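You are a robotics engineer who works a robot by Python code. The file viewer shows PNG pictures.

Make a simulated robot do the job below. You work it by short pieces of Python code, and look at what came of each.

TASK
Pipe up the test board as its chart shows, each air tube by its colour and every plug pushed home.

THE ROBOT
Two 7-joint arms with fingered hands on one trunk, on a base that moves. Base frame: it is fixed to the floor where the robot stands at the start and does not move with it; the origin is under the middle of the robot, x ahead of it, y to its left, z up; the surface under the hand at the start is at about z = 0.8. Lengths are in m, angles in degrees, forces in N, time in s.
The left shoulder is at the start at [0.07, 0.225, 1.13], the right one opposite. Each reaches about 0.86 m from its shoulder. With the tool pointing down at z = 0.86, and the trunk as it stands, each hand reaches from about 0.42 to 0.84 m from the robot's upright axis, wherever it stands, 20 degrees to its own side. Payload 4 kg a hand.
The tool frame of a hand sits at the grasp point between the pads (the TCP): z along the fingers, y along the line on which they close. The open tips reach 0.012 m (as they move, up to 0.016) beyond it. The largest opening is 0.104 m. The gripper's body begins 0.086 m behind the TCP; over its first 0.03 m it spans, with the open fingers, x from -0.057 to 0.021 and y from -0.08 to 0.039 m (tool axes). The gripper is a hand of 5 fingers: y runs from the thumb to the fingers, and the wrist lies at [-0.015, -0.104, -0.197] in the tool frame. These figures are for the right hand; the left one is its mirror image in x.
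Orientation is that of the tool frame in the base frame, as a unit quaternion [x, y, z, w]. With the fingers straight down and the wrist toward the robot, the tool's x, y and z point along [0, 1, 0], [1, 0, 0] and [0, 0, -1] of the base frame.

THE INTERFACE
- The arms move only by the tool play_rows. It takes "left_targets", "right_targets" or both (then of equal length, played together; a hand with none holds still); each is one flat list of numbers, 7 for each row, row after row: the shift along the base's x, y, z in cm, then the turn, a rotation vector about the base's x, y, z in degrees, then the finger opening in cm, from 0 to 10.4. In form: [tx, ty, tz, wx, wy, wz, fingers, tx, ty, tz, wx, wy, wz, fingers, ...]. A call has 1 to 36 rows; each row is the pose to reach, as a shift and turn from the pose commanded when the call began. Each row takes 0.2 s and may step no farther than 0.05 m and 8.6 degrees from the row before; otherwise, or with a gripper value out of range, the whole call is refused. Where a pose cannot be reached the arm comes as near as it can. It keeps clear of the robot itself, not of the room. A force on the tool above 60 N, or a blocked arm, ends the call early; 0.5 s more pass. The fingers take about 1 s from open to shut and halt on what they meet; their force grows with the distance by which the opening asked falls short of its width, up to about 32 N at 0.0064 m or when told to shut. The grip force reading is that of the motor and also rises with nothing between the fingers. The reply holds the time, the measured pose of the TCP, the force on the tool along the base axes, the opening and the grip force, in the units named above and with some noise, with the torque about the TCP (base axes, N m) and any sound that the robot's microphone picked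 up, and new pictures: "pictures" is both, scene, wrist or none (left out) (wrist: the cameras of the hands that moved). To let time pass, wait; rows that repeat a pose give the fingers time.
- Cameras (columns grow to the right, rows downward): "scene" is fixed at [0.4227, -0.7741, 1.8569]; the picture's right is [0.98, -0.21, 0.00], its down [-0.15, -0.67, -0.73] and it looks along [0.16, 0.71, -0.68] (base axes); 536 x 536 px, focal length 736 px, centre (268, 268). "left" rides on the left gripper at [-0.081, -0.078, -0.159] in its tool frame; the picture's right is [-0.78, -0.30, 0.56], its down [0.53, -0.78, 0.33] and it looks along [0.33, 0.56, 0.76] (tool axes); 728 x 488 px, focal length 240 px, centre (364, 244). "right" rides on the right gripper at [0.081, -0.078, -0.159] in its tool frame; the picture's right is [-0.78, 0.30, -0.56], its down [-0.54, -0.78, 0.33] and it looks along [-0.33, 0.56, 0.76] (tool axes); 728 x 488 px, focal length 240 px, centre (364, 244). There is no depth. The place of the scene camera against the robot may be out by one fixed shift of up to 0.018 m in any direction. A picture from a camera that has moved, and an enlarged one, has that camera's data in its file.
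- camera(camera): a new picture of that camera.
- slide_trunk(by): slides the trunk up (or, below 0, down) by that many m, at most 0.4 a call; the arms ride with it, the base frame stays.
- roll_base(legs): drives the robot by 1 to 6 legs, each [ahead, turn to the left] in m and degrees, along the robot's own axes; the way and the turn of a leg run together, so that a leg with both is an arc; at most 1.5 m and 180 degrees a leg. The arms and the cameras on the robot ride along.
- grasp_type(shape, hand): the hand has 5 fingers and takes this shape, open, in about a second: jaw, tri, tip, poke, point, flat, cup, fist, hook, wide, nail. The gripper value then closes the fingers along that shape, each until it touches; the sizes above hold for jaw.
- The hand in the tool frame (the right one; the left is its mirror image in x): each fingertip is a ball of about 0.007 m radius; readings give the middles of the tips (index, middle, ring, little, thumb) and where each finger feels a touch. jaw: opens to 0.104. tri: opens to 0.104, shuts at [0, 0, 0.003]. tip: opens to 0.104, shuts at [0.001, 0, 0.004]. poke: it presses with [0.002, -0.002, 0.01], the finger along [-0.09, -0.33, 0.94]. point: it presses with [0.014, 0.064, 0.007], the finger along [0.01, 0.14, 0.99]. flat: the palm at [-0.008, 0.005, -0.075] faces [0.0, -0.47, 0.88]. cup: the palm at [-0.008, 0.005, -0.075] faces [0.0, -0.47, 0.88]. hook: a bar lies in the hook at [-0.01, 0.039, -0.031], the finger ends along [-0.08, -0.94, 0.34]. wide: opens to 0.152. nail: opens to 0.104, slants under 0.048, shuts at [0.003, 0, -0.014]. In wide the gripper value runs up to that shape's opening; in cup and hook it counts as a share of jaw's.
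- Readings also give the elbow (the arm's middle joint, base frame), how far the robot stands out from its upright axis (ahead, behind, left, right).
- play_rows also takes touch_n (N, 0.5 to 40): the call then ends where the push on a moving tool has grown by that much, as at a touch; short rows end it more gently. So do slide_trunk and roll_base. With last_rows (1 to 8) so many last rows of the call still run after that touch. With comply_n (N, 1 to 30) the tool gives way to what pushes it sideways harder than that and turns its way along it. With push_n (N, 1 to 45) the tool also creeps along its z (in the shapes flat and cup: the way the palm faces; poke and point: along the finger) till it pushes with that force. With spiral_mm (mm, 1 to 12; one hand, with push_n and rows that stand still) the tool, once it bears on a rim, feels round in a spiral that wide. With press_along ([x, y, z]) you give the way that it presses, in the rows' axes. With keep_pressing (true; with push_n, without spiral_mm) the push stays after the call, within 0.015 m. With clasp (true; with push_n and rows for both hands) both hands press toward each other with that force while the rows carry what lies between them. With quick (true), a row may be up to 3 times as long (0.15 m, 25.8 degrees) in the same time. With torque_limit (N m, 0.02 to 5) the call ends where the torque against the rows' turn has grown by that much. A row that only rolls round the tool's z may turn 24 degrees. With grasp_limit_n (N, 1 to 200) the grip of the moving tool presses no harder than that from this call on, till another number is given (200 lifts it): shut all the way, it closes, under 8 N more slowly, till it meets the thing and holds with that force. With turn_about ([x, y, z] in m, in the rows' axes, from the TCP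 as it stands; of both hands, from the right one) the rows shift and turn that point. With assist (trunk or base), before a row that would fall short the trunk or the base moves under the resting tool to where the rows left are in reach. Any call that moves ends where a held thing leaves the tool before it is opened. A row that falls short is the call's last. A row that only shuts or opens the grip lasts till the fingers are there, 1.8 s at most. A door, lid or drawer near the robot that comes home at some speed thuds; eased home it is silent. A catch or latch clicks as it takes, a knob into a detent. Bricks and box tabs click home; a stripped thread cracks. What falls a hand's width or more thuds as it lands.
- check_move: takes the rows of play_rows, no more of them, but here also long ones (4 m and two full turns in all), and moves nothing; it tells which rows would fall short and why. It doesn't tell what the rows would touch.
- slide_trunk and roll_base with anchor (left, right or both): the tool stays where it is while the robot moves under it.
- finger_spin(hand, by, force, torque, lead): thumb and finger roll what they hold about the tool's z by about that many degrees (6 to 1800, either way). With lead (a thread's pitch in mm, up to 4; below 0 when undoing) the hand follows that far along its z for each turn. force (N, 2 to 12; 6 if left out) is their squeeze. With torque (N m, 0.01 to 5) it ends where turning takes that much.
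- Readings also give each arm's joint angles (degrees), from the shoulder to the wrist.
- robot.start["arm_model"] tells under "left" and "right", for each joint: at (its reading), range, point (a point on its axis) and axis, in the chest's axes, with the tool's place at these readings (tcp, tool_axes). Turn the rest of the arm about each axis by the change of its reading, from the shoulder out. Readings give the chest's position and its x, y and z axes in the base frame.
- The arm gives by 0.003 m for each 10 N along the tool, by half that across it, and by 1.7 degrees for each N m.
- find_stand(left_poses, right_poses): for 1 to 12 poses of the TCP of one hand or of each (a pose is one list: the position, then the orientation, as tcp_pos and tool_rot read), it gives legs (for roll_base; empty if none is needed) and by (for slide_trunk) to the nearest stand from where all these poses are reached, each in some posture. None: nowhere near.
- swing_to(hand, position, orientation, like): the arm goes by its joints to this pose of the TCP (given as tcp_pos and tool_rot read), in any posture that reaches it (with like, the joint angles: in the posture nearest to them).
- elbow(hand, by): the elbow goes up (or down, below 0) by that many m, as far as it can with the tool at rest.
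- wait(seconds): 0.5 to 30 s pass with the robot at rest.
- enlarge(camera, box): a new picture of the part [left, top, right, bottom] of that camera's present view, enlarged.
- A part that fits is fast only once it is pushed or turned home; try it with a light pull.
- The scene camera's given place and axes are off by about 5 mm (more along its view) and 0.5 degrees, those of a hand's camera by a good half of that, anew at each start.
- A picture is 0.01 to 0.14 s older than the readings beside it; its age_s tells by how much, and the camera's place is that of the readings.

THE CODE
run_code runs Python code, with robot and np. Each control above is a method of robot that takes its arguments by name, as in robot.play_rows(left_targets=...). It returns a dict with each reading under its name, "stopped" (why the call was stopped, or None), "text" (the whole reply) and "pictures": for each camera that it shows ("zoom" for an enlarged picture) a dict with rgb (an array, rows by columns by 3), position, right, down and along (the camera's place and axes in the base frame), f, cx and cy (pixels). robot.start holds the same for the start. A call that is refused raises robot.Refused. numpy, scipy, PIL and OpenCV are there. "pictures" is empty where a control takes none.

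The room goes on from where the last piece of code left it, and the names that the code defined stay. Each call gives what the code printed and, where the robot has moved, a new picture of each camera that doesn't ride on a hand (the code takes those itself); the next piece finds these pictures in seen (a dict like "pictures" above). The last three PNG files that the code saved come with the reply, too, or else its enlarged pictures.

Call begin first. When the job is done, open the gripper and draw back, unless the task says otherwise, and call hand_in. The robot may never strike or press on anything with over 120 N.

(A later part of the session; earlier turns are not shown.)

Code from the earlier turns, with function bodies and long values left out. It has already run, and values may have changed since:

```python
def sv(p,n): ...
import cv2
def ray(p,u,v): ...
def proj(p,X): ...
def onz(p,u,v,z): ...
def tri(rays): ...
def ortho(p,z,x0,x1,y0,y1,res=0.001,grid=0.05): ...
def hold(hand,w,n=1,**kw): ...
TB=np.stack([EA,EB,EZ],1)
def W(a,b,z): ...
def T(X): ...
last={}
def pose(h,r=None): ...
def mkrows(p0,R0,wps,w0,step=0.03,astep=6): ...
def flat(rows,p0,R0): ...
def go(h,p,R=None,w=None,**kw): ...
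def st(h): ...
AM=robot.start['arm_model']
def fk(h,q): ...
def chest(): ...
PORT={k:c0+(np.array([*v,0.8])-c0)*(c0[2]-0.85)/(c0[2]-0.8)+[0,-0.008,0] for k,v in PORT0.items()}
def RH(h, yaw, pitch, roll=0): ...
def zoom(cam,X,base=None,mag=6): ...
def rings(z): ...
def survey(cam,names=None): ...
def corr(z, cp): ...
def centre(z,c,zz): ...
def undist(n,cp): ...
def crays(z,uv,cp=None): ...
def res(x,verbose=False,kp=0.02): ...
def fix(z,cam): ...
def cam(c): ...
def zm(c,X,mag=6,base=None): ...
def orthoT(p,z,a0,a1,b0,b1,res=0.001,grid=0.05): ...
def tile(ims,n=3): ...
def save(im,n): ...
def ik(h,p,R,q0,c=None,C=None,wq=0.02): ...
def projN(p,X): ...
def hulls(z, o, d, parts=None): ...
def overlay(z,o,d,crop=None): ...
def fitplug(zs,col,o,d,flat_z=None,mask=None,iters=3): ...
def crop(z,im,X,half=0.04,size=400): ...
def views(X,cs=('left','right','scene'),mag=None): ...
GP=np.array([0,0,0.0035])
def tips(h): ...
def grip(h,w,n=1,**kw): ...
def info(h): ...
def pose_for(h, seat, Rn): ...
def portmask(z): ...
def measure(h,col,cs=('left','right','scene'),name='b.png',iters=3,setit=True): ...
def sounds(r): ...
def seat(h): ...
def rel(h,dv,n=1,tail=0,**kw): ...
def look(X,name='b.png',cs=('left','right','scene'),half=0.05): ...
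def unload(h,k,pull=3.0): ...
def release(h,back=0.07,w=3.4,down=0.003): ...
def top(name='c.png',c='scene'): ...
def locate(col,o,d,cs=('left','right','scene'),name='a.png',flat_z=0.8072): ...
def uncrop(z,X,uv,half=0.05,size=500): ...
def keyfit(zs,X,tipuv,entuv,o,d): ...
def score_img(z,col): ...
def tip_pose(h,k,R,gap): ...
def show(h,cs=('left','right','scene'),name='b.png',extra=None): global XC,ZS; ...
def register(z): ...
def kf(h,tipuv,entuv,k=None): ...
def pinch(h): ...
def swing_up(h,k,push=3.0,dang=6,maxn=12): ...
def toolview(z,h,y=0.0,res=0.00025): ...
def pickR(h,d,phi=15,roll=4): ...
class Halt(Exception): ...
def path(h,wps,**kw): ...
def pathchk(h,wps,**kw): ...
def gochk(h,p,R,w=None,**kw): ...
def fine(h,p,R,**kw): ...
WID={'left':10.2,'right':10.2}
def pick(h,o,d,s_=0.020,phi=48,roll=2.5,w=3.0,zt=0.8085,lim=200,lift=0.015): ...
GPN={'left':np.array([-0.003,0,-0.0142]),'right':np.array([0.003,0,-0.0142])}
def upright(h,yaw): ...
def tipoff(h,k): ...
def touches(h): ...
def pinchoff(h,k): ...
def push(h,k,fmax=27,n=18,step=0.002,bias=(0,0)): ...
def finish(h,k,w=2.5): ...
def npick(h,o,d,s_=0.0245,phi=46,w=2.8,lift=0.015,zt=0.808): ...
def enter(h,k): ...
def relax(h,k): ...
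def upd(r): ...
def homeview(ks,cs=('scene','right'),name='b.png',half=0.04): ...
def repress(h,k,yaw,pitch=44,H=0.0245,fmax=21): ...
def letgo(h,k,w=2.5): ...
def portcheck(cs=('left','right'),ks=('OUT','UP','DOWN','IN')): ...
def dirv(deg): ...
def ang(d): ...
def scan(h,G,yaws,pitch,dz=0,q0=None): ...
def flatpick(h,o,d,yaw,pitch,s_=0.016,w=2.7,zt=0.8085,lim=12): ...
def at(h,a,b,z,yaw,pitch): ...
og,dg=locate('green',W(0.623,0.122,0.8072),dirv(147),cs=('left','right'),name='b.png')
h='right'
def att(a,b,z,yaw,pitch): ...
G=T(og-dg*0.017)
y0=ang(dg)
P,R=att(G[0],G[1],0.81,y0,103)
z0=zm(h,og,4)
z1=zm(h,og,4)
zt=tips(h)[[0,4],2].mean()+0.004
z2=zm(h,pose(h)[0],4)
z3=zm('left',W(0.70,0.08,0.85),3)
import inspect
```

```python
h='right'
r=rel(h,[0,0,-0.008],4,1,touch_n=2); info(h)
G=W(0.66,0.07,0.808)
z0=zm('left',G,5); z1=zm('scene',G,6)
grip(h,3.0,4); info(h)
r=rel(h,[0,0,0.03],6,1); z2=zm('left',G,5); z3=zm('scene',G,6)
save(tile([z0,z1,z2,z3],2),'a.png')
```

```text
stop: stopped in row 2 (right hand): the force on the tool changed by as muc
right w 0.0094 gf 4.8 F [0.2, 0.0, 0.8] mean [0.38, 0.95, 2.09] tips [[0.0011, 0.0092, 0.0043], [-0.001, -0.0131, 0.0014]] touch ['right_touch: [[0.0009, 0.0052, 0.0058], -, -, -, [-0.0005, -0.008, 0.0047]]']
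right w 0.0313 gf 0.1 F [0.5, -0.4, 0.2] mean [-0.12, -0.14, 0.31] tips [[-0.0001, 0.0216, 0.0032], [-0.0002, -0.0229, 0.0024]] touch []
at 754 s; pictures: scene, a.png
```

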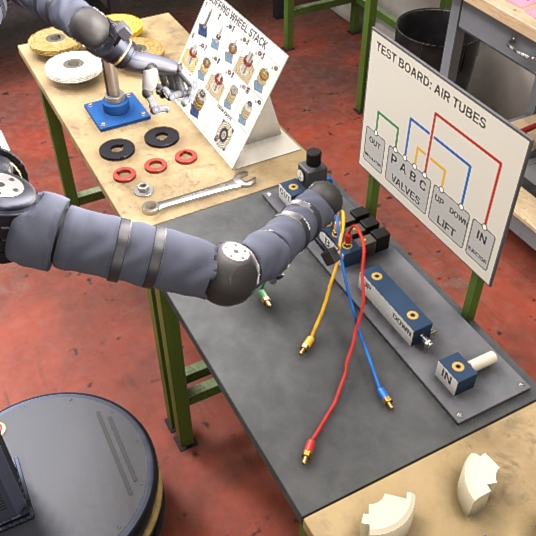

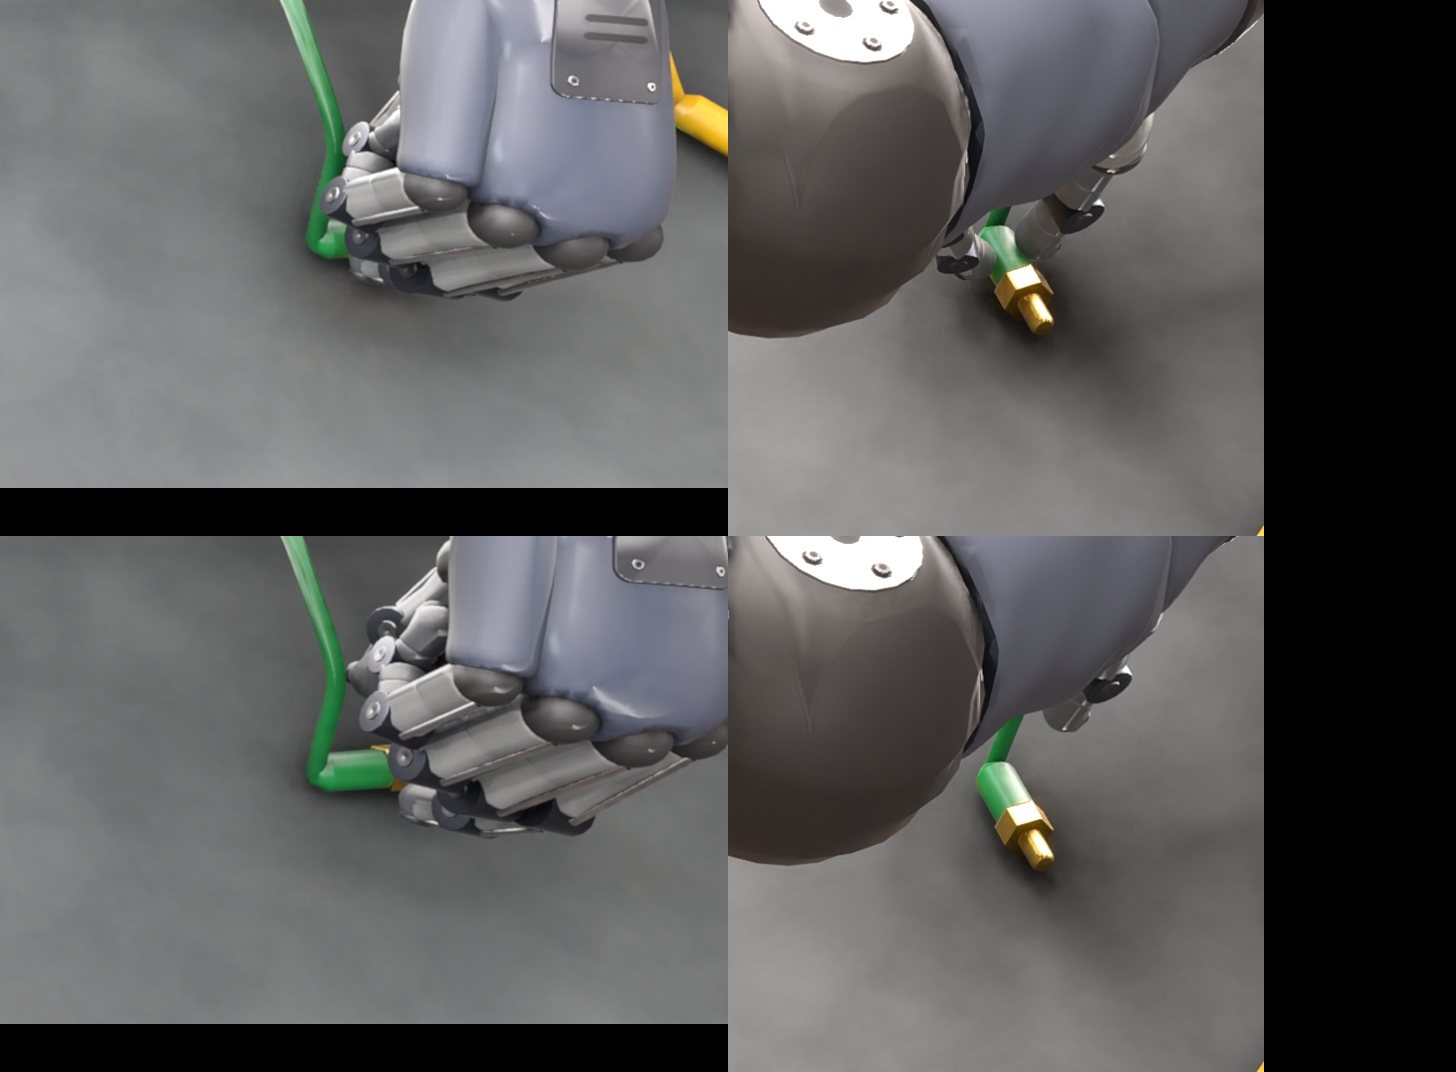

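```python
r=rel(h,[0,0,0.09],6,1)
pathchk(h,[att(0.65,0.05,0.96,200,95),att(0.64,0.03,0.96,140,95),att(0.64,0.02,0.96,90,100)])
st(h)
upd(robot.grasp_type(shape='nail',hand='right')); WID['right']=10.2
grip(h,2.8,4)
top('c.png')
o,d=locate('green',W(0.658,0.052,0.8072),dirv(-98),cs=('left','right','scene'))
```

```text
right T [0.6399 0.02   0.9635] q [75.1, 55.8, -84.1, 128.2, 41.4, -86.7, 68.9] F [0.3, 0.5, -0.4] w 0.0313 gf 0.1 elbow [ 0.419  -0.2451  1.1627]
lying seat [0.6627 0.0538 0.8072] dir [-0.0853 -0.9964  0.    ] score 1281
at 766 s; pictures: scene, c.png, a.png
```

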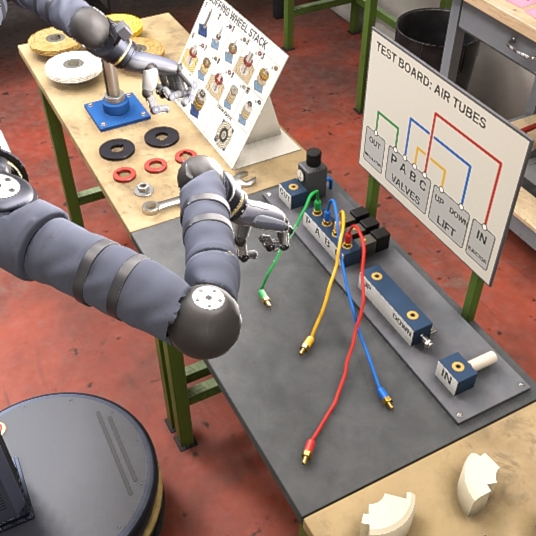

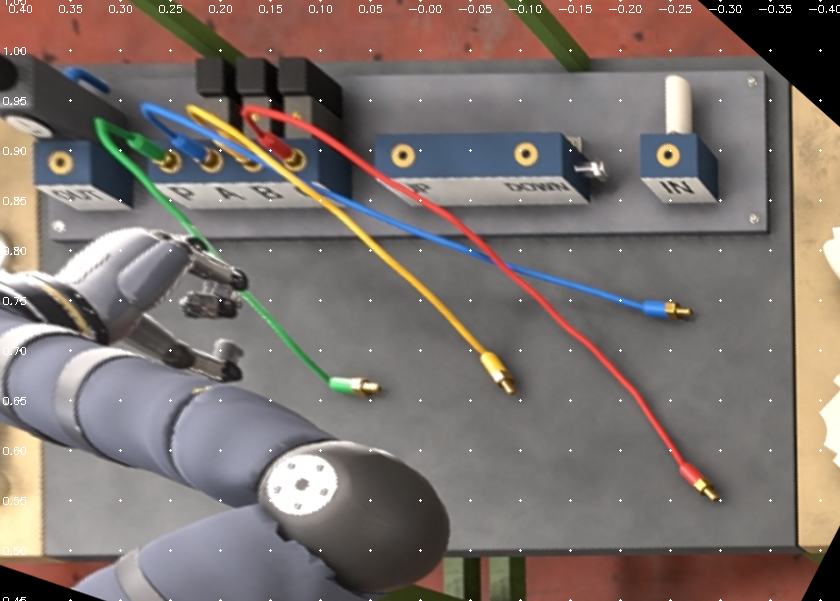

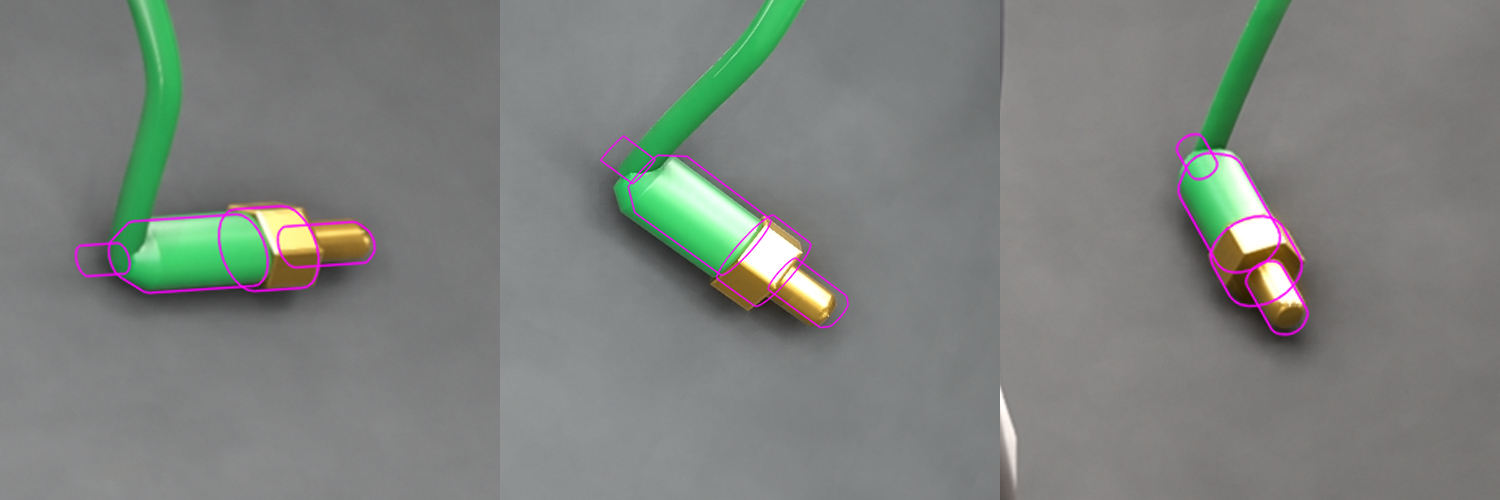

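```python
print(AM['right']['range'])
print(last['text'][:1500])
print(GPN, GP)
q=np.array([75.1, 55.8, -84.1, 128.2, 41.4, -86.7, 68.9])
G=o-d*0.022
for dz in (0,0.06):
    print('pick dz',dz); scan('right',G,[85],136,dz,q)
    for pit in (110,80,55,35):
        print(pit); scan('right',W(0.72,0.15,0.92),[85,60,40,20],pit,dz,q)
for dz in (0,-0.06,-0.12):
    print('OUT dz',dz); scan('right',PORT['OUT']+[0,0,0.022],[50,40,30,20,10],35,dz,[45,45,-50,95,30,-70,45.])
```

```text
[[-66.0, 170.0], [-23.0, 147.0], [-147.0, 147.0], [2.0, 144.0], [-164.0, 164.0], [-115.0, 115.0], [-172.0, 172.0]]
t: 765.8
left_tcp_pos: [0.5063, 0.5093, 1.0802]
left_tool_rot: [0.52, 0.815, -0.139, 0.215]
left_wrist_force: [-0.4, -0.8, 0.1]
left_mean force: [-0.17, -0.28, -0.27]
left_ft_torque: [0.04, 0.01, 0.01]
left_width: 0.0261
left_gripper_force: 0.0
left_shape: nail
left_fingertips: [[-0.0015, 0.0203, -0.0138], [0.0088, -0.0034, -0.048], [0.0242, -0.0074, -0.056], [0.0377, -0.0077, -0.0618], [-0.0022, -0.0218, -0.0151]]
left_joint angles: [102.9, 61.9, -96.6, 137.3, 57.9, -62.8, 106.1]
left_elbow: [0.1956, 0.823, 1.2496]
right_tcp_pos: [0.6126, 0.1848, 0.9635]
right_tool_rot: [0.606, 0.791, -0.054, 0.069]
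right_wrist_force: [0.0, -0.8, 0.4]
right_mean force: [-0.49, 0.12, 0.11]
right_ft_torque: [0.01, -0.07, -0.01]
right_width: 0.0279
right_gripper_force: 0.0
right_shape: nail
right_fingertips: [[0.0017, 0.0213, -0.0143], [-0.0093, -0.0036, -0.0472], [-0.0245, -0.0069, -0.0549], [-0.0359, -0.0076, -0.0613], [0.0026, -0.0218, -0.014]]
right_joint angles: [75.1, 55.9, -84.0, 128.1, 41.6, -86.5, 68.8]
right_elbow: [0.4682, -0.1283, 1.1627]
trunk travel left (down, up): [-0.71, 0.23]
robot x, y, heading: [0.0859, 0.2736, 14.5]
stands out: [0.549, 0.27, 0.571, 0.553]
chest position: [0.0895, 0.2739, 1.2136]
chest axes: [[0.9687, 0.2483, -0.0001], [-0.2483, 0.9687, 0.0], [0.0001, 0.0, 1.0]]
{'left': array([-0.003 ,  0.    , -0.0142]), 'right': array([ 0.003 ,  0.    , -0.0142])} [0.     0.     0.0035]
pick dz 0
   (85, np.float64(0.0), [65, 19, -106, 91, 21, -107, 72], [0.51, -0.07, 1.07])
110
   (85, np.float64(0.0), [74, 21, -91, 97, 35, -97, 73], [0.53, -0.09, 1.13])
   (60, np.float64(0.0), [72, 13, -87, 85, 38, -111, 88], [0.53, -0.05, 1.12])
   (40, np.float64(0.0), [77, 8, -91, 74, 50, -115, 105], [0.54, -0.01, 1.14])
   (20, np.float64(0.0), [82, 3, -98, 61, 67, -115, 119], [0.55, 0.02, 1.16])
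80
   (85, np.float64(0.0), [66, 37, -81, 107, 36, -72, 82], [0.48, -0.17, 1.1])
   (60, np.float64(0.0), [65, 29, -80, 105, 30, -92, 104], [0.49, -0.13, 1.09])
   (40, np.float64(0.0), [63, 22, -78, 99, 29, -106, 119], [0.51, -0.09, 1.08])
   (20, np.float64(0.0), [67, 16, -81, 90, 36, -115, 137], [0.52, -0.06, 1.09])
55
   (85, np.float64(0.0), [55, 46, -74, 107, 38, -45, 87], [0.42, -0.21, 1.08])
   (60, np.float64(0.0), [49, 39, -70, 113, 15, -71, 114], [0.43, -0.18, 1.04])
   (40, np.float64(0.0), [47, 29, -69, 111, 6, -92, 128], [0.45, -0.13, 1.02])
   (20, np.float64(0.0), [47, 19, -68, 104, 1, -109, 139], [0.46, -0.08, 1.0])
35
   (85, np.float64(0.0), [44, 49, -67, 103, 43, -22, 86], [0.39, -0.22, 1.05])
   (60, np.float64(0.0), [25, 37, -48, 113, 2, -50, 114], [0.35, -0.17, 0.97])
   (40, np.float64(0.0), [21, 25, -48, 114, -18, -71, 125], [0.35, -0.11, 0.93])
   (20, np.float64(0.0), [21, 13, -49, 108, -34, -89, 133], [0.36, -0.04, 0.92])
pick dz 0.06
   (85, np.float64(0.0), [59, 15, -108, 81, 18, -100, 74], [0.5, -0.06, 1.1])
110
   (85, np.float64(0.0), [69, 20, -94, 92, 29, -91, 75], [0.52, -0.08, 1.16])
   (60, np.float64(0.0), [66, 12, -88, 80, 33, -105, 89], [0.52, -0.04, 1.14])
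   (40, np.float64(0.0), [65, 6, -83, 68, 36, -114, 100], [0.53, -0.0, 1.14])
   (20, np.float64(0.0), [70, 1, -88, 55, 50, -115, 115], [0.53, 0.03, 1.16])
80
   (85, np.float64(0.0), [60, 35, -84, 102, 30, -66, 83], [0.47, -0.16, 1.14])
   (60, np.float64(0.0), [58, 28, -81, 100, 23, -86, 105], [0.48, -0.12, 1.12])
   (40, np.float64(0.0), [56, 21, -78, 94, 22, -101, 119], [0.49, -0.09, 1.1])
   (20, np.float64(0.0), [55, 13, -74, 85, 22, -112, 131], [0.49, -0.04, 1.09])
55
   (85, np.float64(0.0), [49, 44, -74, 101, 31, -39, 87], [0.42, -0.2, 1.11])
   (60, np.float64(0.0), [41, 36, -68, 107, 8, -64, 114], [0.41, -0.17, 1.07])
   (40, np.float64(0.0), [38, 27, -66, 105, -2, -85, 127], [0.42, -0.12, 1.04])
   (20, np.float64(0.0), [38, 17, -64, 98, -9, -101, 137], [0.43, -0.07, 1.02])
35
   (85, np.float64(0.0), [39, 45, -67, 95, 41, -16, 81], [0.38, -0.21, 1.09])
   (60, np.float64(0.0), [14, 29, -40, 105, -2, -41, 106], [0.31, -0.14, 0.99])
   (40, np.float64(0.0), [9, 16, -37, 106, -27, -57, 118], [0.29, -0.06, 0.96])
   (20, np.float64(0.0), [9, 3, -37, 100, -46, -72, 129], [0.29, 0.01, 0.95])
OUT dz 0
   (50, np.float64(0.0), [37, -6, -43, 61, -23, -44, 118], [0.43, 0.06, 0.96])
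   (40, np.float64(0.0), [37, -11, -43, 57, -34, -51, 129], [0.43, 0.09, 0.97])
   (30, np.float64(0.0), [39, -16, -43, 50, -42, -59, 139], [0.44, 0.12, 0.98])
   (20, np.float64(0.0), [44, -22, -42, 39, -47, -66, 150], [0.45, 0.15, 1.01])
   (10, np.float64(6.6), [61, -23, -89, 26, 1, -75, 171], [0.48, 0.16, 1.07])
OUT dz -0.06
   (50, np.float64(0.0), [40, -5, -43, 70, -17, -53, 112], [0.45, 0.05, 0.91])
   (40, np.float64(0.0), [40, -10, -43, 67, -27, -60, 122], [0.44, 0.08, 0.92])
   (30, np.float64(0.0), [41, -14, -43, 60, -36, -67, 132], [0.45, 0.11, 0.93])
   (20, np.float64(0.0), [45, -20, -43, 51, -41, -74, 141], [0.45, 0.14, 0.95])
   (10, np.float64(0.0), [56, -23, -58, 36, -27, -82, 157], [0.48, 0.16, 0.99])
OUT dz -0.12
   (50, np.float64(0.0), [44, -4, -43, 76, -11, -61, 109], [0.46, 0.05, 0.87])
   (40, np.float64(0.0), [44, -9, -44, 73, -22, -68, 118], [0.46, 0.08, 0.87])
   (30, np.float64(0.0), [46, -13, -44, 67, -30, -74, 127], [0.46, 0.1, 0.88])
   (20, np.float64(0.0), [49, -19, -45, 58, -36, -81, 135], [0.47, 0.13, 0.9])
   (10, np.float64(0.0), [55, -23, -48, 46, -34, -87, 146], [0.48, 0.16, 0.93])
at 766 s; pictures: none, as the robot has not moved
```

```python
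pathchk('left',[(W(0.62,0.56,1.11),RH('left',-62,52))]); st('left')
s_=0.0215
R=pickR(h,d,46,0); G=o-d*s_; G[2]=0.808; P=G-R@GPN[h]
pathchk(h,[(P+[0,0,0.09],R,2.8),(P+[0,0,0.03],R,2.8)]); st(h)
o,d=locate('green',o,d,cs=('left','right','scene'))
save(cam('left')['rgb'],'b.png')
```

```text
off by 0.005159102239777828 0.2898942248386995
left T [0.6194 0.5582 1.1148] q [101.5, 97.7, -90.1, 133.8, 71.9, -54.0, 84.9] F [-1.1, 0.5, -0.5] w 0.0261 gf 0.1 elbow [0.2105 0.7973 1.2104]
off by 0.0029973218395958207 0.3517343275352006
right T [0.6612 0.0637 0.8321] q [67.5, 20.0, -105.3, 96.1, 23.6, -109.8, 71.2] F [0.0, 0.4, 0.6] w 0.0279 gf 0.0 elbow [ 0.5172 -0.0822  1.0907]
lying seat [0.6598 0.0561 0.8072] dir [ 0.6323 -0.7747  0.    ] score 542
at 771 s; pictures: scene, a.png, b.png
```

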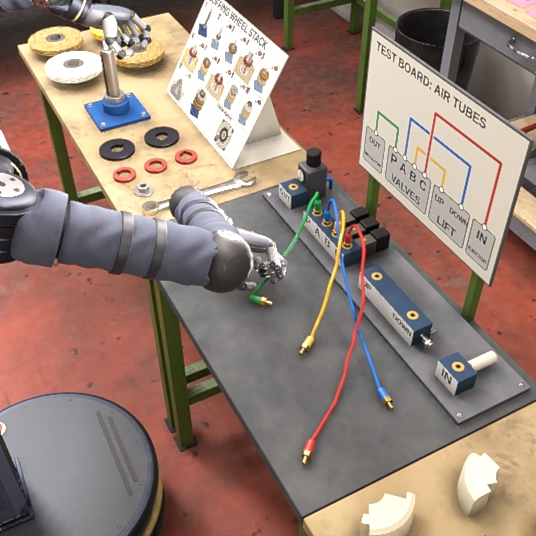

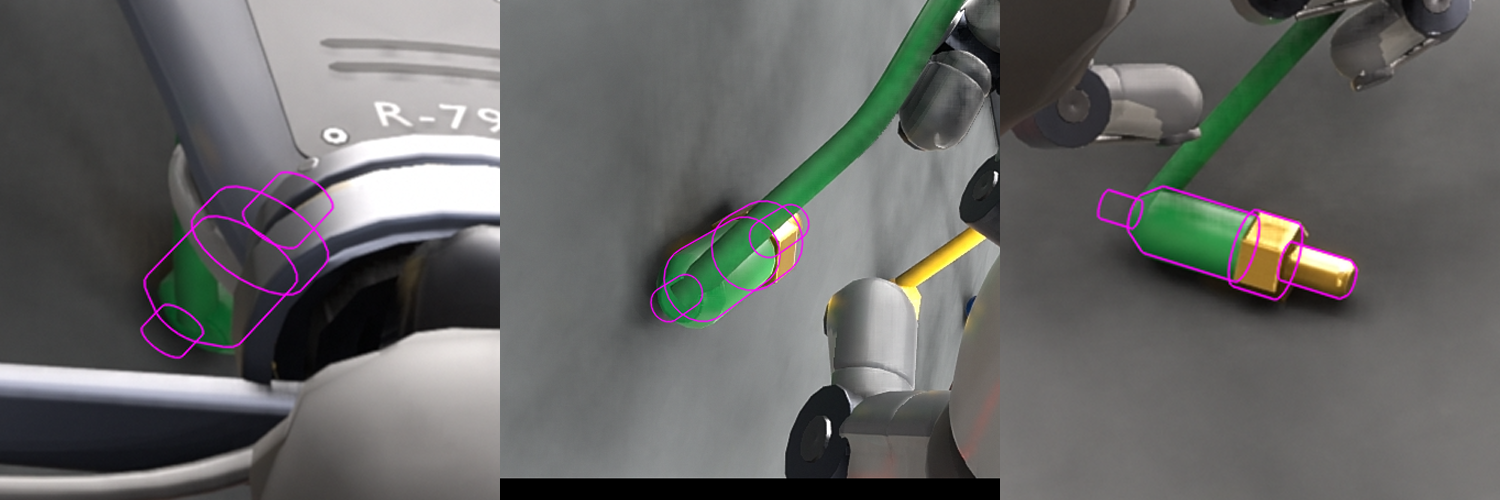

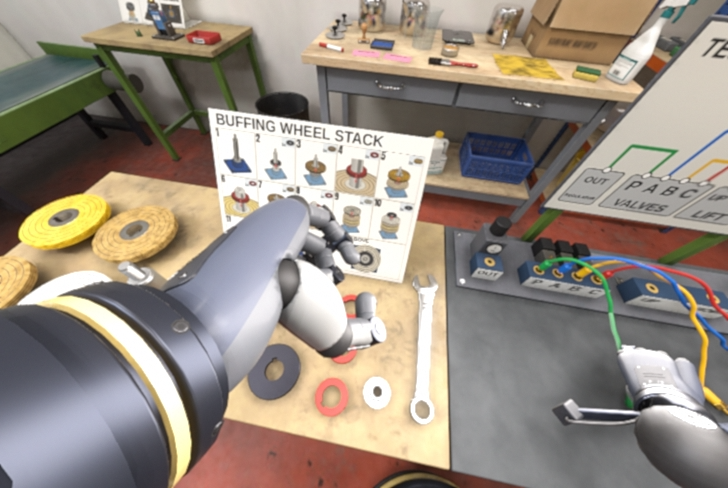

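```python
r=rel(h,[0,0,0.10],8,1)
pathchk(h,[att(0.62,0.02,0.96,90,100)])
top('c.png')
o,d=locate('green',o,d,cs=('left','right','scene'))
q=np.array([67.5, 20.0, -105.3, 96.1, 23.6, -109.8, 71.2])
for dz in (0,0.1,0.16,0.21):
    for G_,y in ((W(0.63,0.07,0.808),30),(W(0.65,0.045,0.808),38),(W(0.67,0.02,0.808),45)):
        print('dz',dz,end=' '); scan('right',G_,[y],136,dz,q)
        print('     90',end=' '); scan('right',G_,[y],95,dz,q)
```

```text
off by 0.002494351663500478 0.23654419982580144
lying seat [0.6657 0.0546 0.8072] dir [-0.0008 -1.      0.    ] score 1331
dz 0    (30, np.float64(0.0), [71, 6, -112, 62, 69, -115, 106], [0.53, -0.0, 1.1])
     90    (30, np.float64(0.0), [49, 28, -80, 100, 26, -113, 123], [0.45, -0.12, 1.02])
dz 0    (38, np.float64(0.0), [69, 10, -107, 65, 56, -115, 97], [0.53, -0.03, 1.09])
     90    (38, np.float64(0.0), [53, 33, -83, 101, 26, -104, 116], [0.45, -0.15, 1.05])
dz 0    (45, np.float64(0.0), [65, 15, -99, 68, 41, -115, 86], [0.51, -0.05, 1.08])
     90    (45, np.float64(0.0), [56, 38, -86, 100, 27, -96, 109], [0.45, -0.17, 1.06])
dz 0.1    (30, np.float64(0.0), [51, -2, -91, 35, 36, -110, 91], [0.48, 0.05, 1.11])
     90    (30, np.float64(0.0), [44, 24, -86, 85, 21, -99, 126], [0.44, -0.1, 1.1])
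dz 0.1    (38, np.float64(0.0), [52, 2, -94, 40, 34, -106, 86], [0.48, 0.02, 1.11])
     90    (38, np.float64(0.0), [47, 28, -88, 85, 21, -91, 119], [0.44, -0.12, 1.11])
dz 0.1    (45, np.float64(0.0), [53, 5, -96, 44, 32, -102, 82], [0.49, 0.0, 1.12])
     90    (45, np.float64(0.0), [49, 32, -90, 85, 21, -84, 113], [0.44, -0.14, 1.13])
dz 0.16    (30, np.float64(11.0), [47, -15, -92, 7, 35, -92, 86], [0.45, 0.12, 1.16])
     90    (30, np.float64(0.0), [41, 19, -89, 72, 20, -90, 127], [0.43, -0.07, 1.14])
dz 0.16    (38, np.float64(7.0), [47, -13, -95, 7, 31, -87, 81], [0.46, 0.11, 1.16])
     90    (38, np.float64(0.0), [43, 23, -91, 73, 19, -83, 121], [0.44, -0.1, 1.15])
dz 0.16    (45, np.float64(3.7), [47, -11, -97, 8, 30, -82, 76], [0.46, 0.1, 1.16])
     90    (45, np.float64(0.0), [45, 26, -92, 72, 18, -75, 115], [0.44, -0.11, 1.16])
dz 0.21    (30, np.float64(31.7), [43, -14, -90, 7, 30, -84, 89], [0.44, 0.11, 1.2])
     90    (30, np.float64(0.0), [39, 14, -91, 58, 19, -81, 128], [0.43, -0.04, 1.18])
dz 0.21    (38, np.float64(28.0), [43, -12, -91, 7, 27, -79, 84], [0.44, 0.1, 1.2])
     90    (38, np.float64(0.0), [41, 17, -93, 59, 17, -74, 122], [0.43, -0.07, 1.18])
dz 0.21    (45, np.float64(25.1), [43, -10, -91, 7, 22, -75, 79], [0.44, 0.09, 1.19])
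     90    (45, np.float64(0.0), [42, 20, -94, 59, 16, -67, 116], [0.43, -0.08, 1.19])
at 775 s; pictures: scene, c.png, a.png
```

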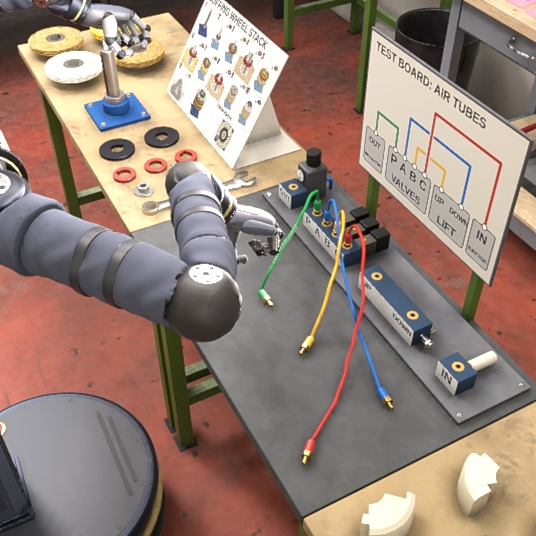

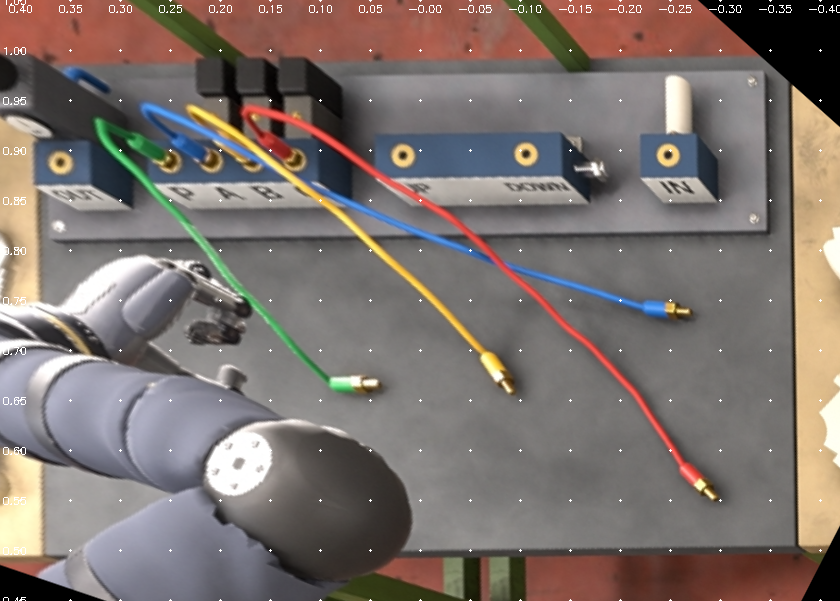

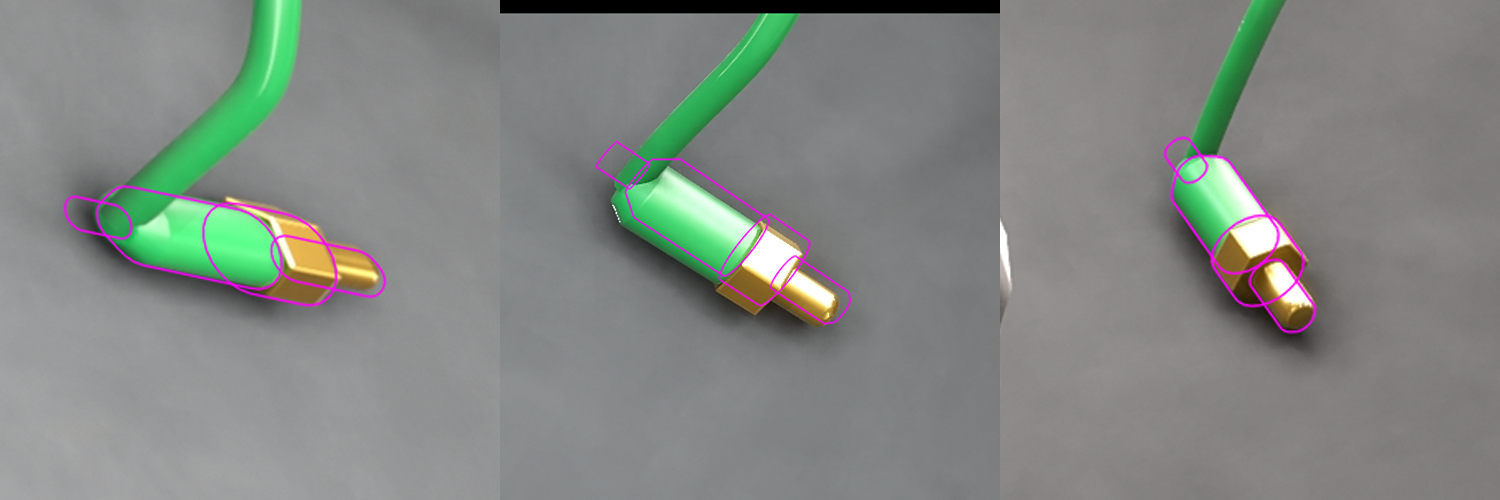

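```python
upd(robot.slide_trunk(by=0.085)); print(chest()[0])
o=o+W(-0.001,0,0)
R=pickR(h,d,2,0); G=o-d*0.018; G[2]=0.808; P=G-R@GPN[h]
pathchk(h,[(P+[0,0,0.09],R,2.6),(P+[0,0,0.03],R,2.6)]); st(h)
o,d=locate('green',o,d,cs=('left','right','scene'))
```

```text
[0.0896 0.2744 1.3043]
right T [0.6658 0.0699 0.8238] q [61.8, 40.8, -105.4, 100.3, 17.4, -58.0, 90.6] F [-0.8, 0.3, 0.1] w 0.0265 gf 0.0 elbow [ 0.4508 -0.187   1.1736]
lying seat [0.6665 0.0537 0.8072] dir [ 0.0329 -0.9995  0.    ] score 1134
at 779 s; pictures: scene, a.png
```

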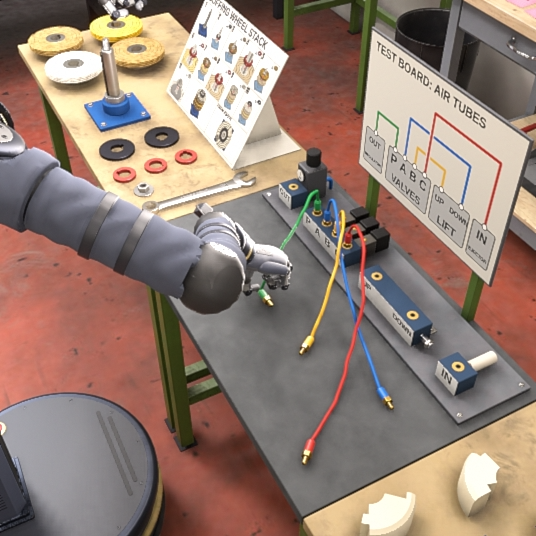

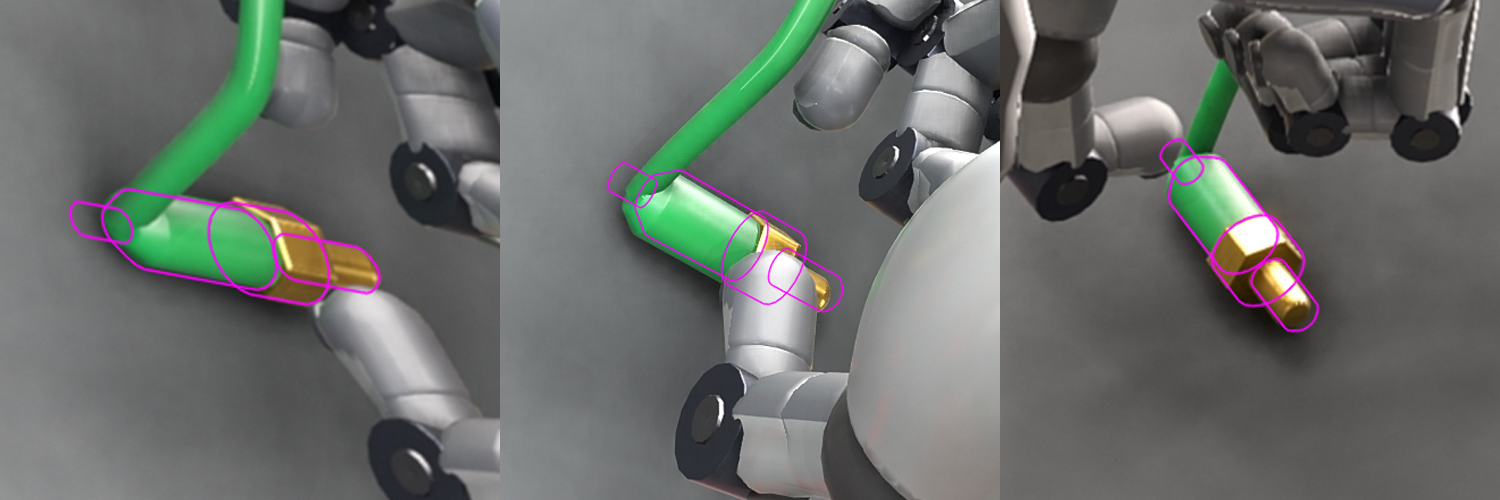

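```python
o=o+W(-0.002,0,0)
R=pickR(h,d,2,0); G=o-d*0.018; G[2]=0.808; P=G-R@GPN[h]
fine(h,P+[0,0,0.025],R)
r=rel(h,[0,0,-0.017],8,1,touch_n=3)
e=P-pose(h)[0]; r=rel(h,[e[0],e[1],e[2]-0.004],10,0,touch_n=2.5)
print('tips',np.round(tips(h)[[0,4]],4).tolist(),'want',T(G)); z0=zm(h,G,4)
grip(h,0,5,grasp_limit_n=6,push_n=2,press_along=[0,0,-1]); info(h); z1=zm(h,G,4)
rel(h,[0,0,0.006],3,1); info(h)
if last[h+'_width']<0.005: raise Halt('lost')
tail=T(o-d*0.034); print('tail',tail)
wps=[]
for y in (78,66,54,42,32):
    ta=tail[0]-0.012*(90-y)/58; tb=tail[1]-0.012*(90-y)/58
    wps.append(at(h,ta-0.016*np.cos(np.radians(y)),tb-0.016*np.sin(np.radians(y)),0.8155,y,92))
pathchk(h,wps,astep=5); st(h); z2=zm(h,G,3); z3=zm('left',G,5)
save(tile([z0,z1,z2,z3],2),'a.png')
```

```text
stop: stopped in row 10 (right hand): the force on the tool changed by as mu
tips [[0.6834, 0.0727, 0.807], [0.6423, 0.0704, 0.8072]] want [0.664  0.0717 0.808 ]
right w 0.0113 gf 6.1 F [-0.2, -1.3, 2.3] mean [-0.16, -0.31, 1.62] tips [[0.0044, 0.0118, -0.0145], [0.0034, -0.0143, -0.0146]] touch ['right_touch: [[0.0047, 0.0089, -0.0141], -, -, -, [0.003, -0.0094, -0.0125]]']
right w 0.0114 gf 5.8 F [0.4, 0.5, 0.4] mean [-0.16, -0.31, 1.62] tips [[0.004, 0.0119, -0.0125], [0.0034, -0.0143, -0.0146]] touch ['right_touch: [[0.0016, 0.0083, -0.0145], -, -, -, [0.0035, -0.0093, -0.0129]]']
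tail [0.6634 0.0877 0.8072]
off by 0.002195645062687299 0.2614282207479853
right T [0.6334 0.0664 0.8026] q [49.2, 27.1, -90.2, 90.8, 24.3, -97.9, 128.6] F [0.0, -0.6, -0.3] w 0.0114 gf 5.4 elbow [ 0.4518 -0.1192  1.1038]
at 792 s; pictures: scene, a.png
```

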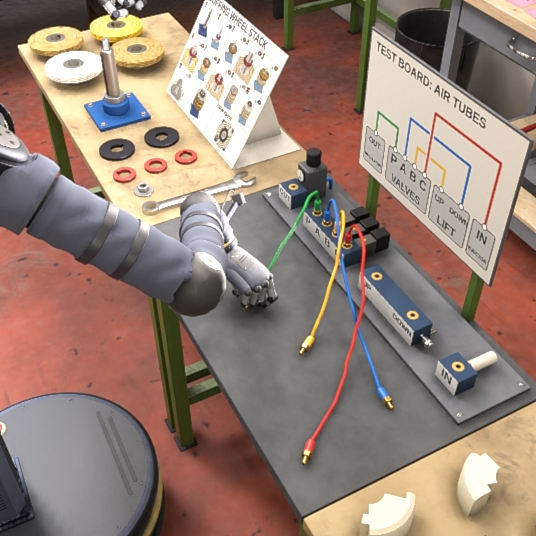

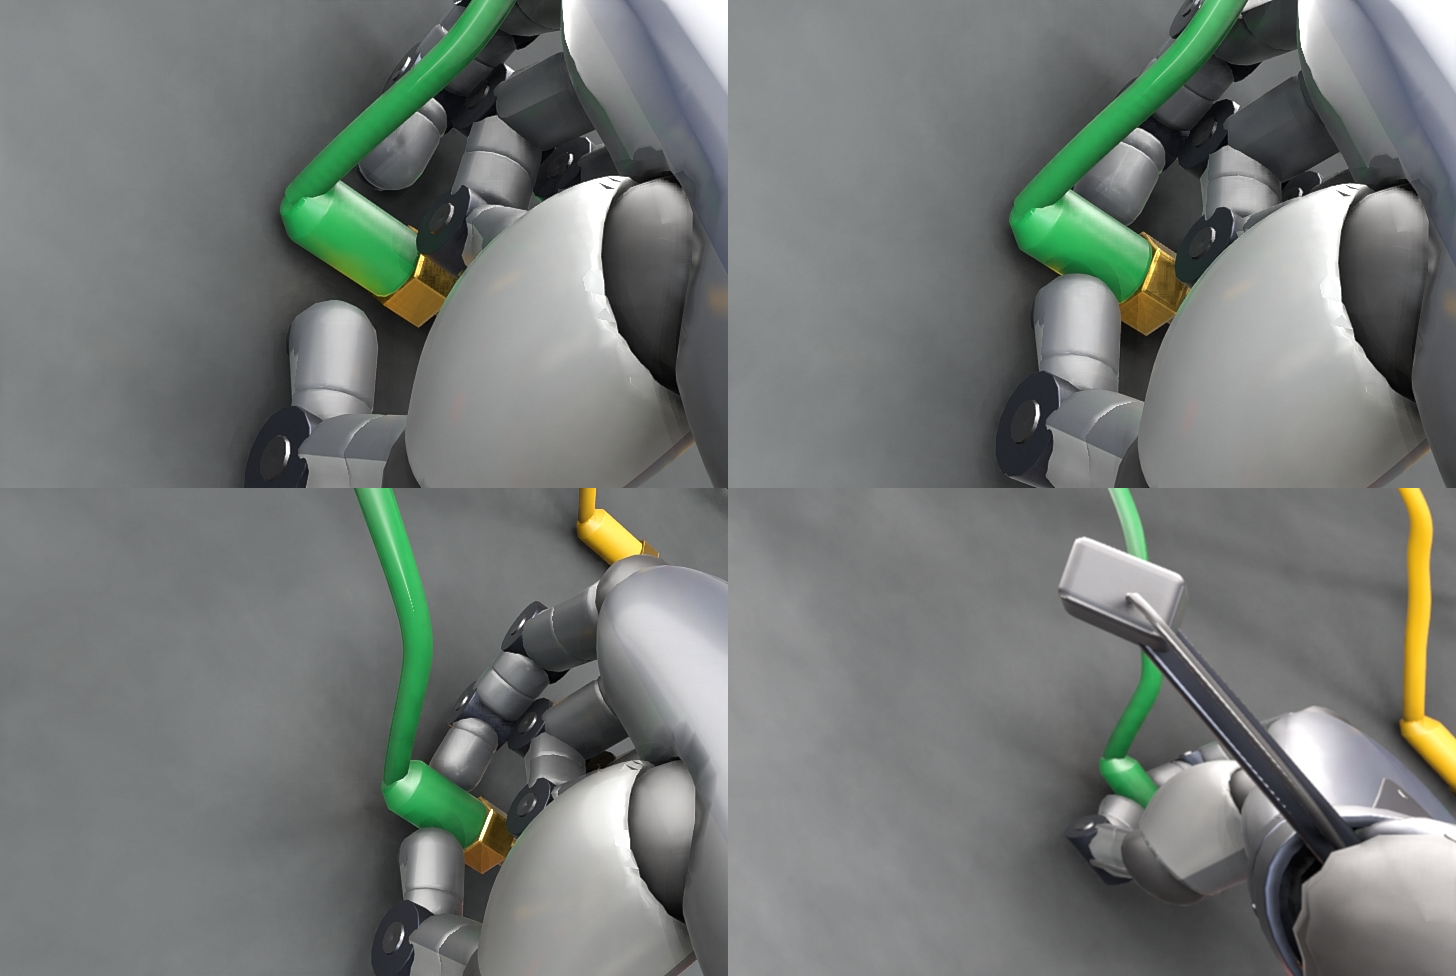

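```python
def cmask(rgb,col):
    hsv=cv2.cvtColor(rgb,cv2.COLOR_RGB2HSV); H,S,V=[hsv[...,i].astype(int) for i in range(3)]
    if col=='green': return (H>55)&(H<85)&(S>110)&(V>70)
    if col=='yellow': return (H>17)&(H<30)&(S>170)&(V>140)
    if col=='blue': return (H>100)&(H<115)&(S>170)&(V>140)
    if col=='red': return ((H>172)|(H<3))&(S>165)&(V>150)
def carve(col,zs,box,res=0.003):
    a=np.arange(box[0],box[1],res); b=np.arange(box[2],box[3],res); z=np.arange(box[4],box[5],res)
    X=np.stack(np.meshgrid(a,b,z,indexing='ij'),-1).reshape(-1,3); Xw=X@TB.T; ok=np.ones(len(X),bool)
    for p in zs:
        m=cv2.dilate(cmask(p['rgb'],col).astype(np.uint8),np.ones((2,2)))
        D=Xw-p['position']; zz=D@p['along']; u=(p['cx']+p['f']*(D@p['right'])/zz).astype(int); v=(p['cy']+p['f']*(D@p['down'])/zz).astype(int)
        ins=(zz>0.02)&(u>=0)&(v>=0)&(u<m.shape[1])&(v<m.shape[0]); k=np.zeros(len(X),bool); k[ins]=m[v[ins],u[ins]]>0; ok&=k
    return X[ok]
Xc=W(0.75,0.14,0.86)
zs=[zm('scene',Xc,4),zm('left',Xc,2.5),zm('right',W(0.70,0.10,0.84),1.2)]
X=carve('green',zs[:2],(0.62,0.9,0.03,0.26,0.8,0.97))
for a in np.arange(0.63,0.89,0.015):
    k=abs(X[:,0]-a)<0.004
    if k.any(): print(round(a,3),np.median(X[k],0).round(3),X[k].std(0).round(3))
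save(tile([z['rgb'] for z in zs],2),'a.png')
```

```text
0.765 [0.767 0.126 0.919] [0.001 0.002 0.002]
0.78 [0.779 0.135 0.926] [0.001 0.002 0.002]
0.795 [0.797 0.147 0.932] [0.001 0.003 0.003]
0.81 [0.809 0.159 0.938] [0.001 0.003 0.002]
0.825 [0.824 0.15  0.926] [0.001 0.009 0.007]
0.84 [0.839 0.174 0.926] [0.001 0.006 0.004]
0.855 [0.857 0.207 0.893] [0.001 0.007 0.015]
0.87 [0.869 0.207 0.869] [0.    0.001 0.007]
at 792 s; pictures: a.png
```

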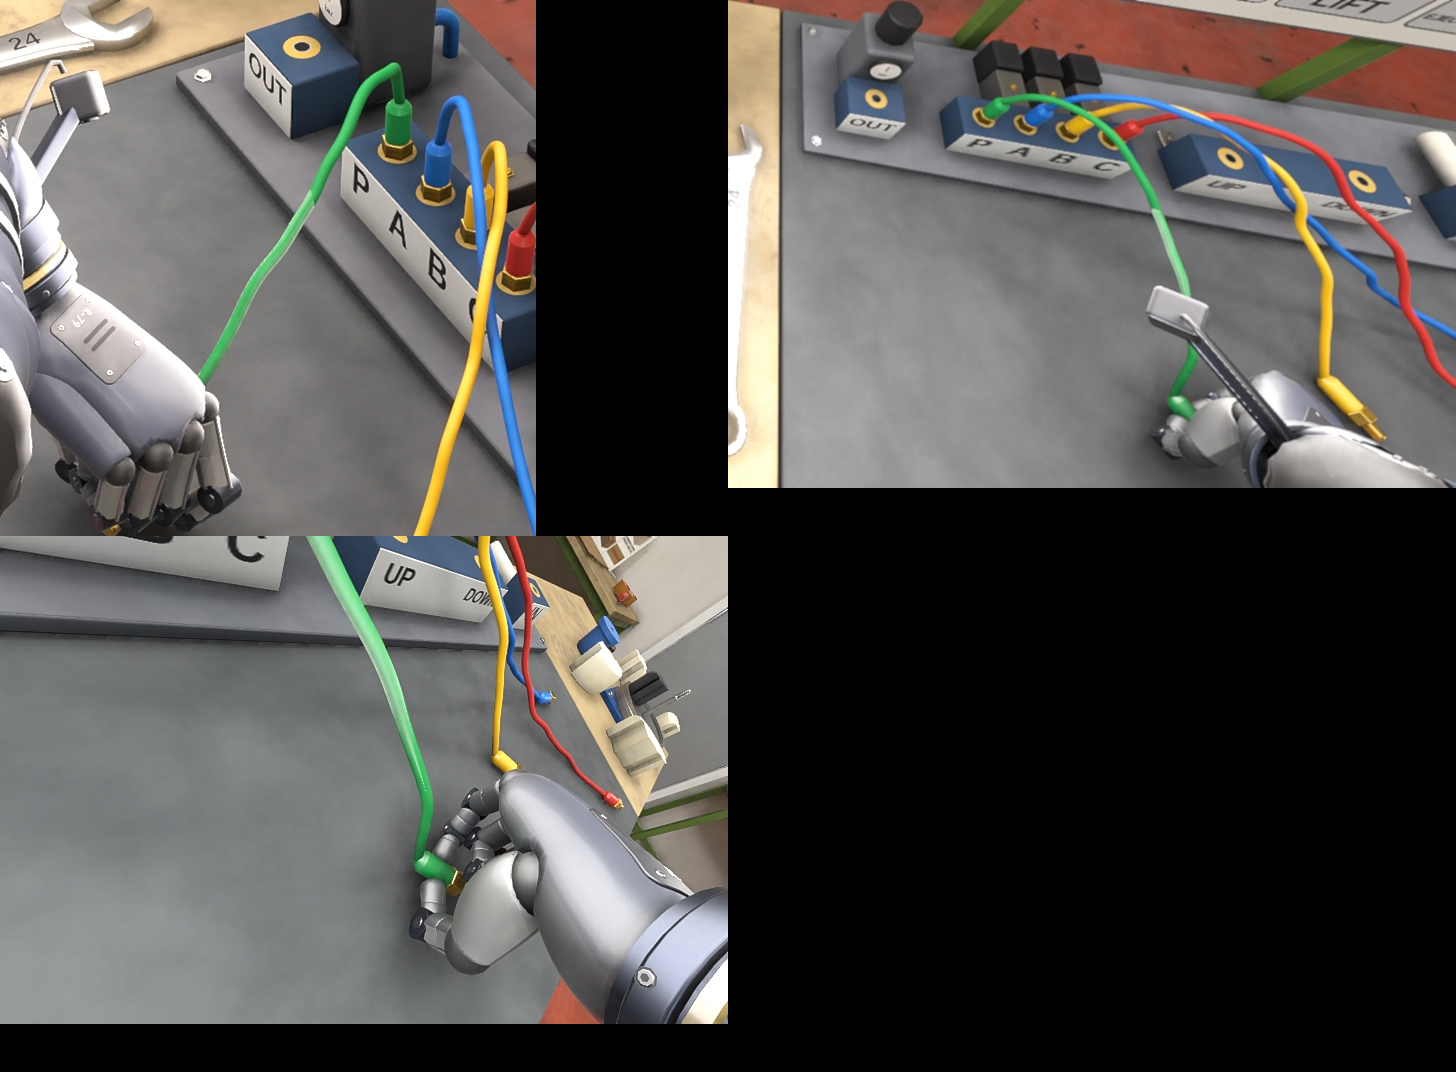

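```python
pa=T(pose(h)[0]+pose(h)[1]@GPN[h]); print(pa)
a0,b0=pa[0]-0.010,pa[1]-0.002
pathchk(h,[at(h,a0,b0,0.8155,26,92)],astep=4,step=0.01)
r=rel(h,[0,0,-0.012],6,0,touch_n=2); info(h)
grip(h,2.1,4); info(h)
G=W(a0,b0,0.808); z0=zm(h,G,4)
ims=[z0]
for pit in (106,120):
    s_sh=0.0065*(pit-92)/44
    pathchk(h,[at(h,a0+s_sh*np.cos(np.radians(26)),b0+s_sh*np.sin(np.radians(26)),0.8115,26,pit)],astep=4,step=0.01); st(h)
    ims.append(zm(h,G,4))
ims.append(zm('scene',G,6))
save(tile(ims,2),'a.png')
```

```text
[0.6364 0.0683 0.8167]
  stop: stopped in row 6 (right hand): the force on the tool changed by as muc
right w 0.0114 gf 6.5 F [-0.5, -0.8, 1.3] mean [-0.16, -0.31, 1.62] tips [[0.0034, 0.012, -0.0123], [0.0034, -0.0143, -0.0146]] touch ['right_touch: [[0.0031, 0.0082, -0.0149], -, -, -, [0.0032, -0.0087, -0.0129]]']
right w 0.0213 gf 0.1 F [-0.3, 0.1, 0.3] mean [-0.1, -0.07, 0.39] tips [[0.0029, 0.0191, -0.0142], [0.0027, -0.0186, -0.0146]] touch []
right T [0.6218 0.0641 0.7998] q [50.4, 19.8, -88.4, 79.1, 33.8, -106.6, 122.9] F [-0.3, 0.3, 0.0] w 0.0217 gf 0.1 elbow [ 0.4672 -0.08    1.096 ]
off by 0.0020468409660660642 0.5690624281596715
right T [0.6227 0.0655 0.8005] q [52.3, 12.1, -88.7, 64.1, 39.2, -110.6, 110.7] F [-0.2, 0.1, -0.4] w 0.0217 gf 0.1 elbow [ 0.4817 -0.0351  1.101 ]
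at 799 s; pictures: scene, a.png
```

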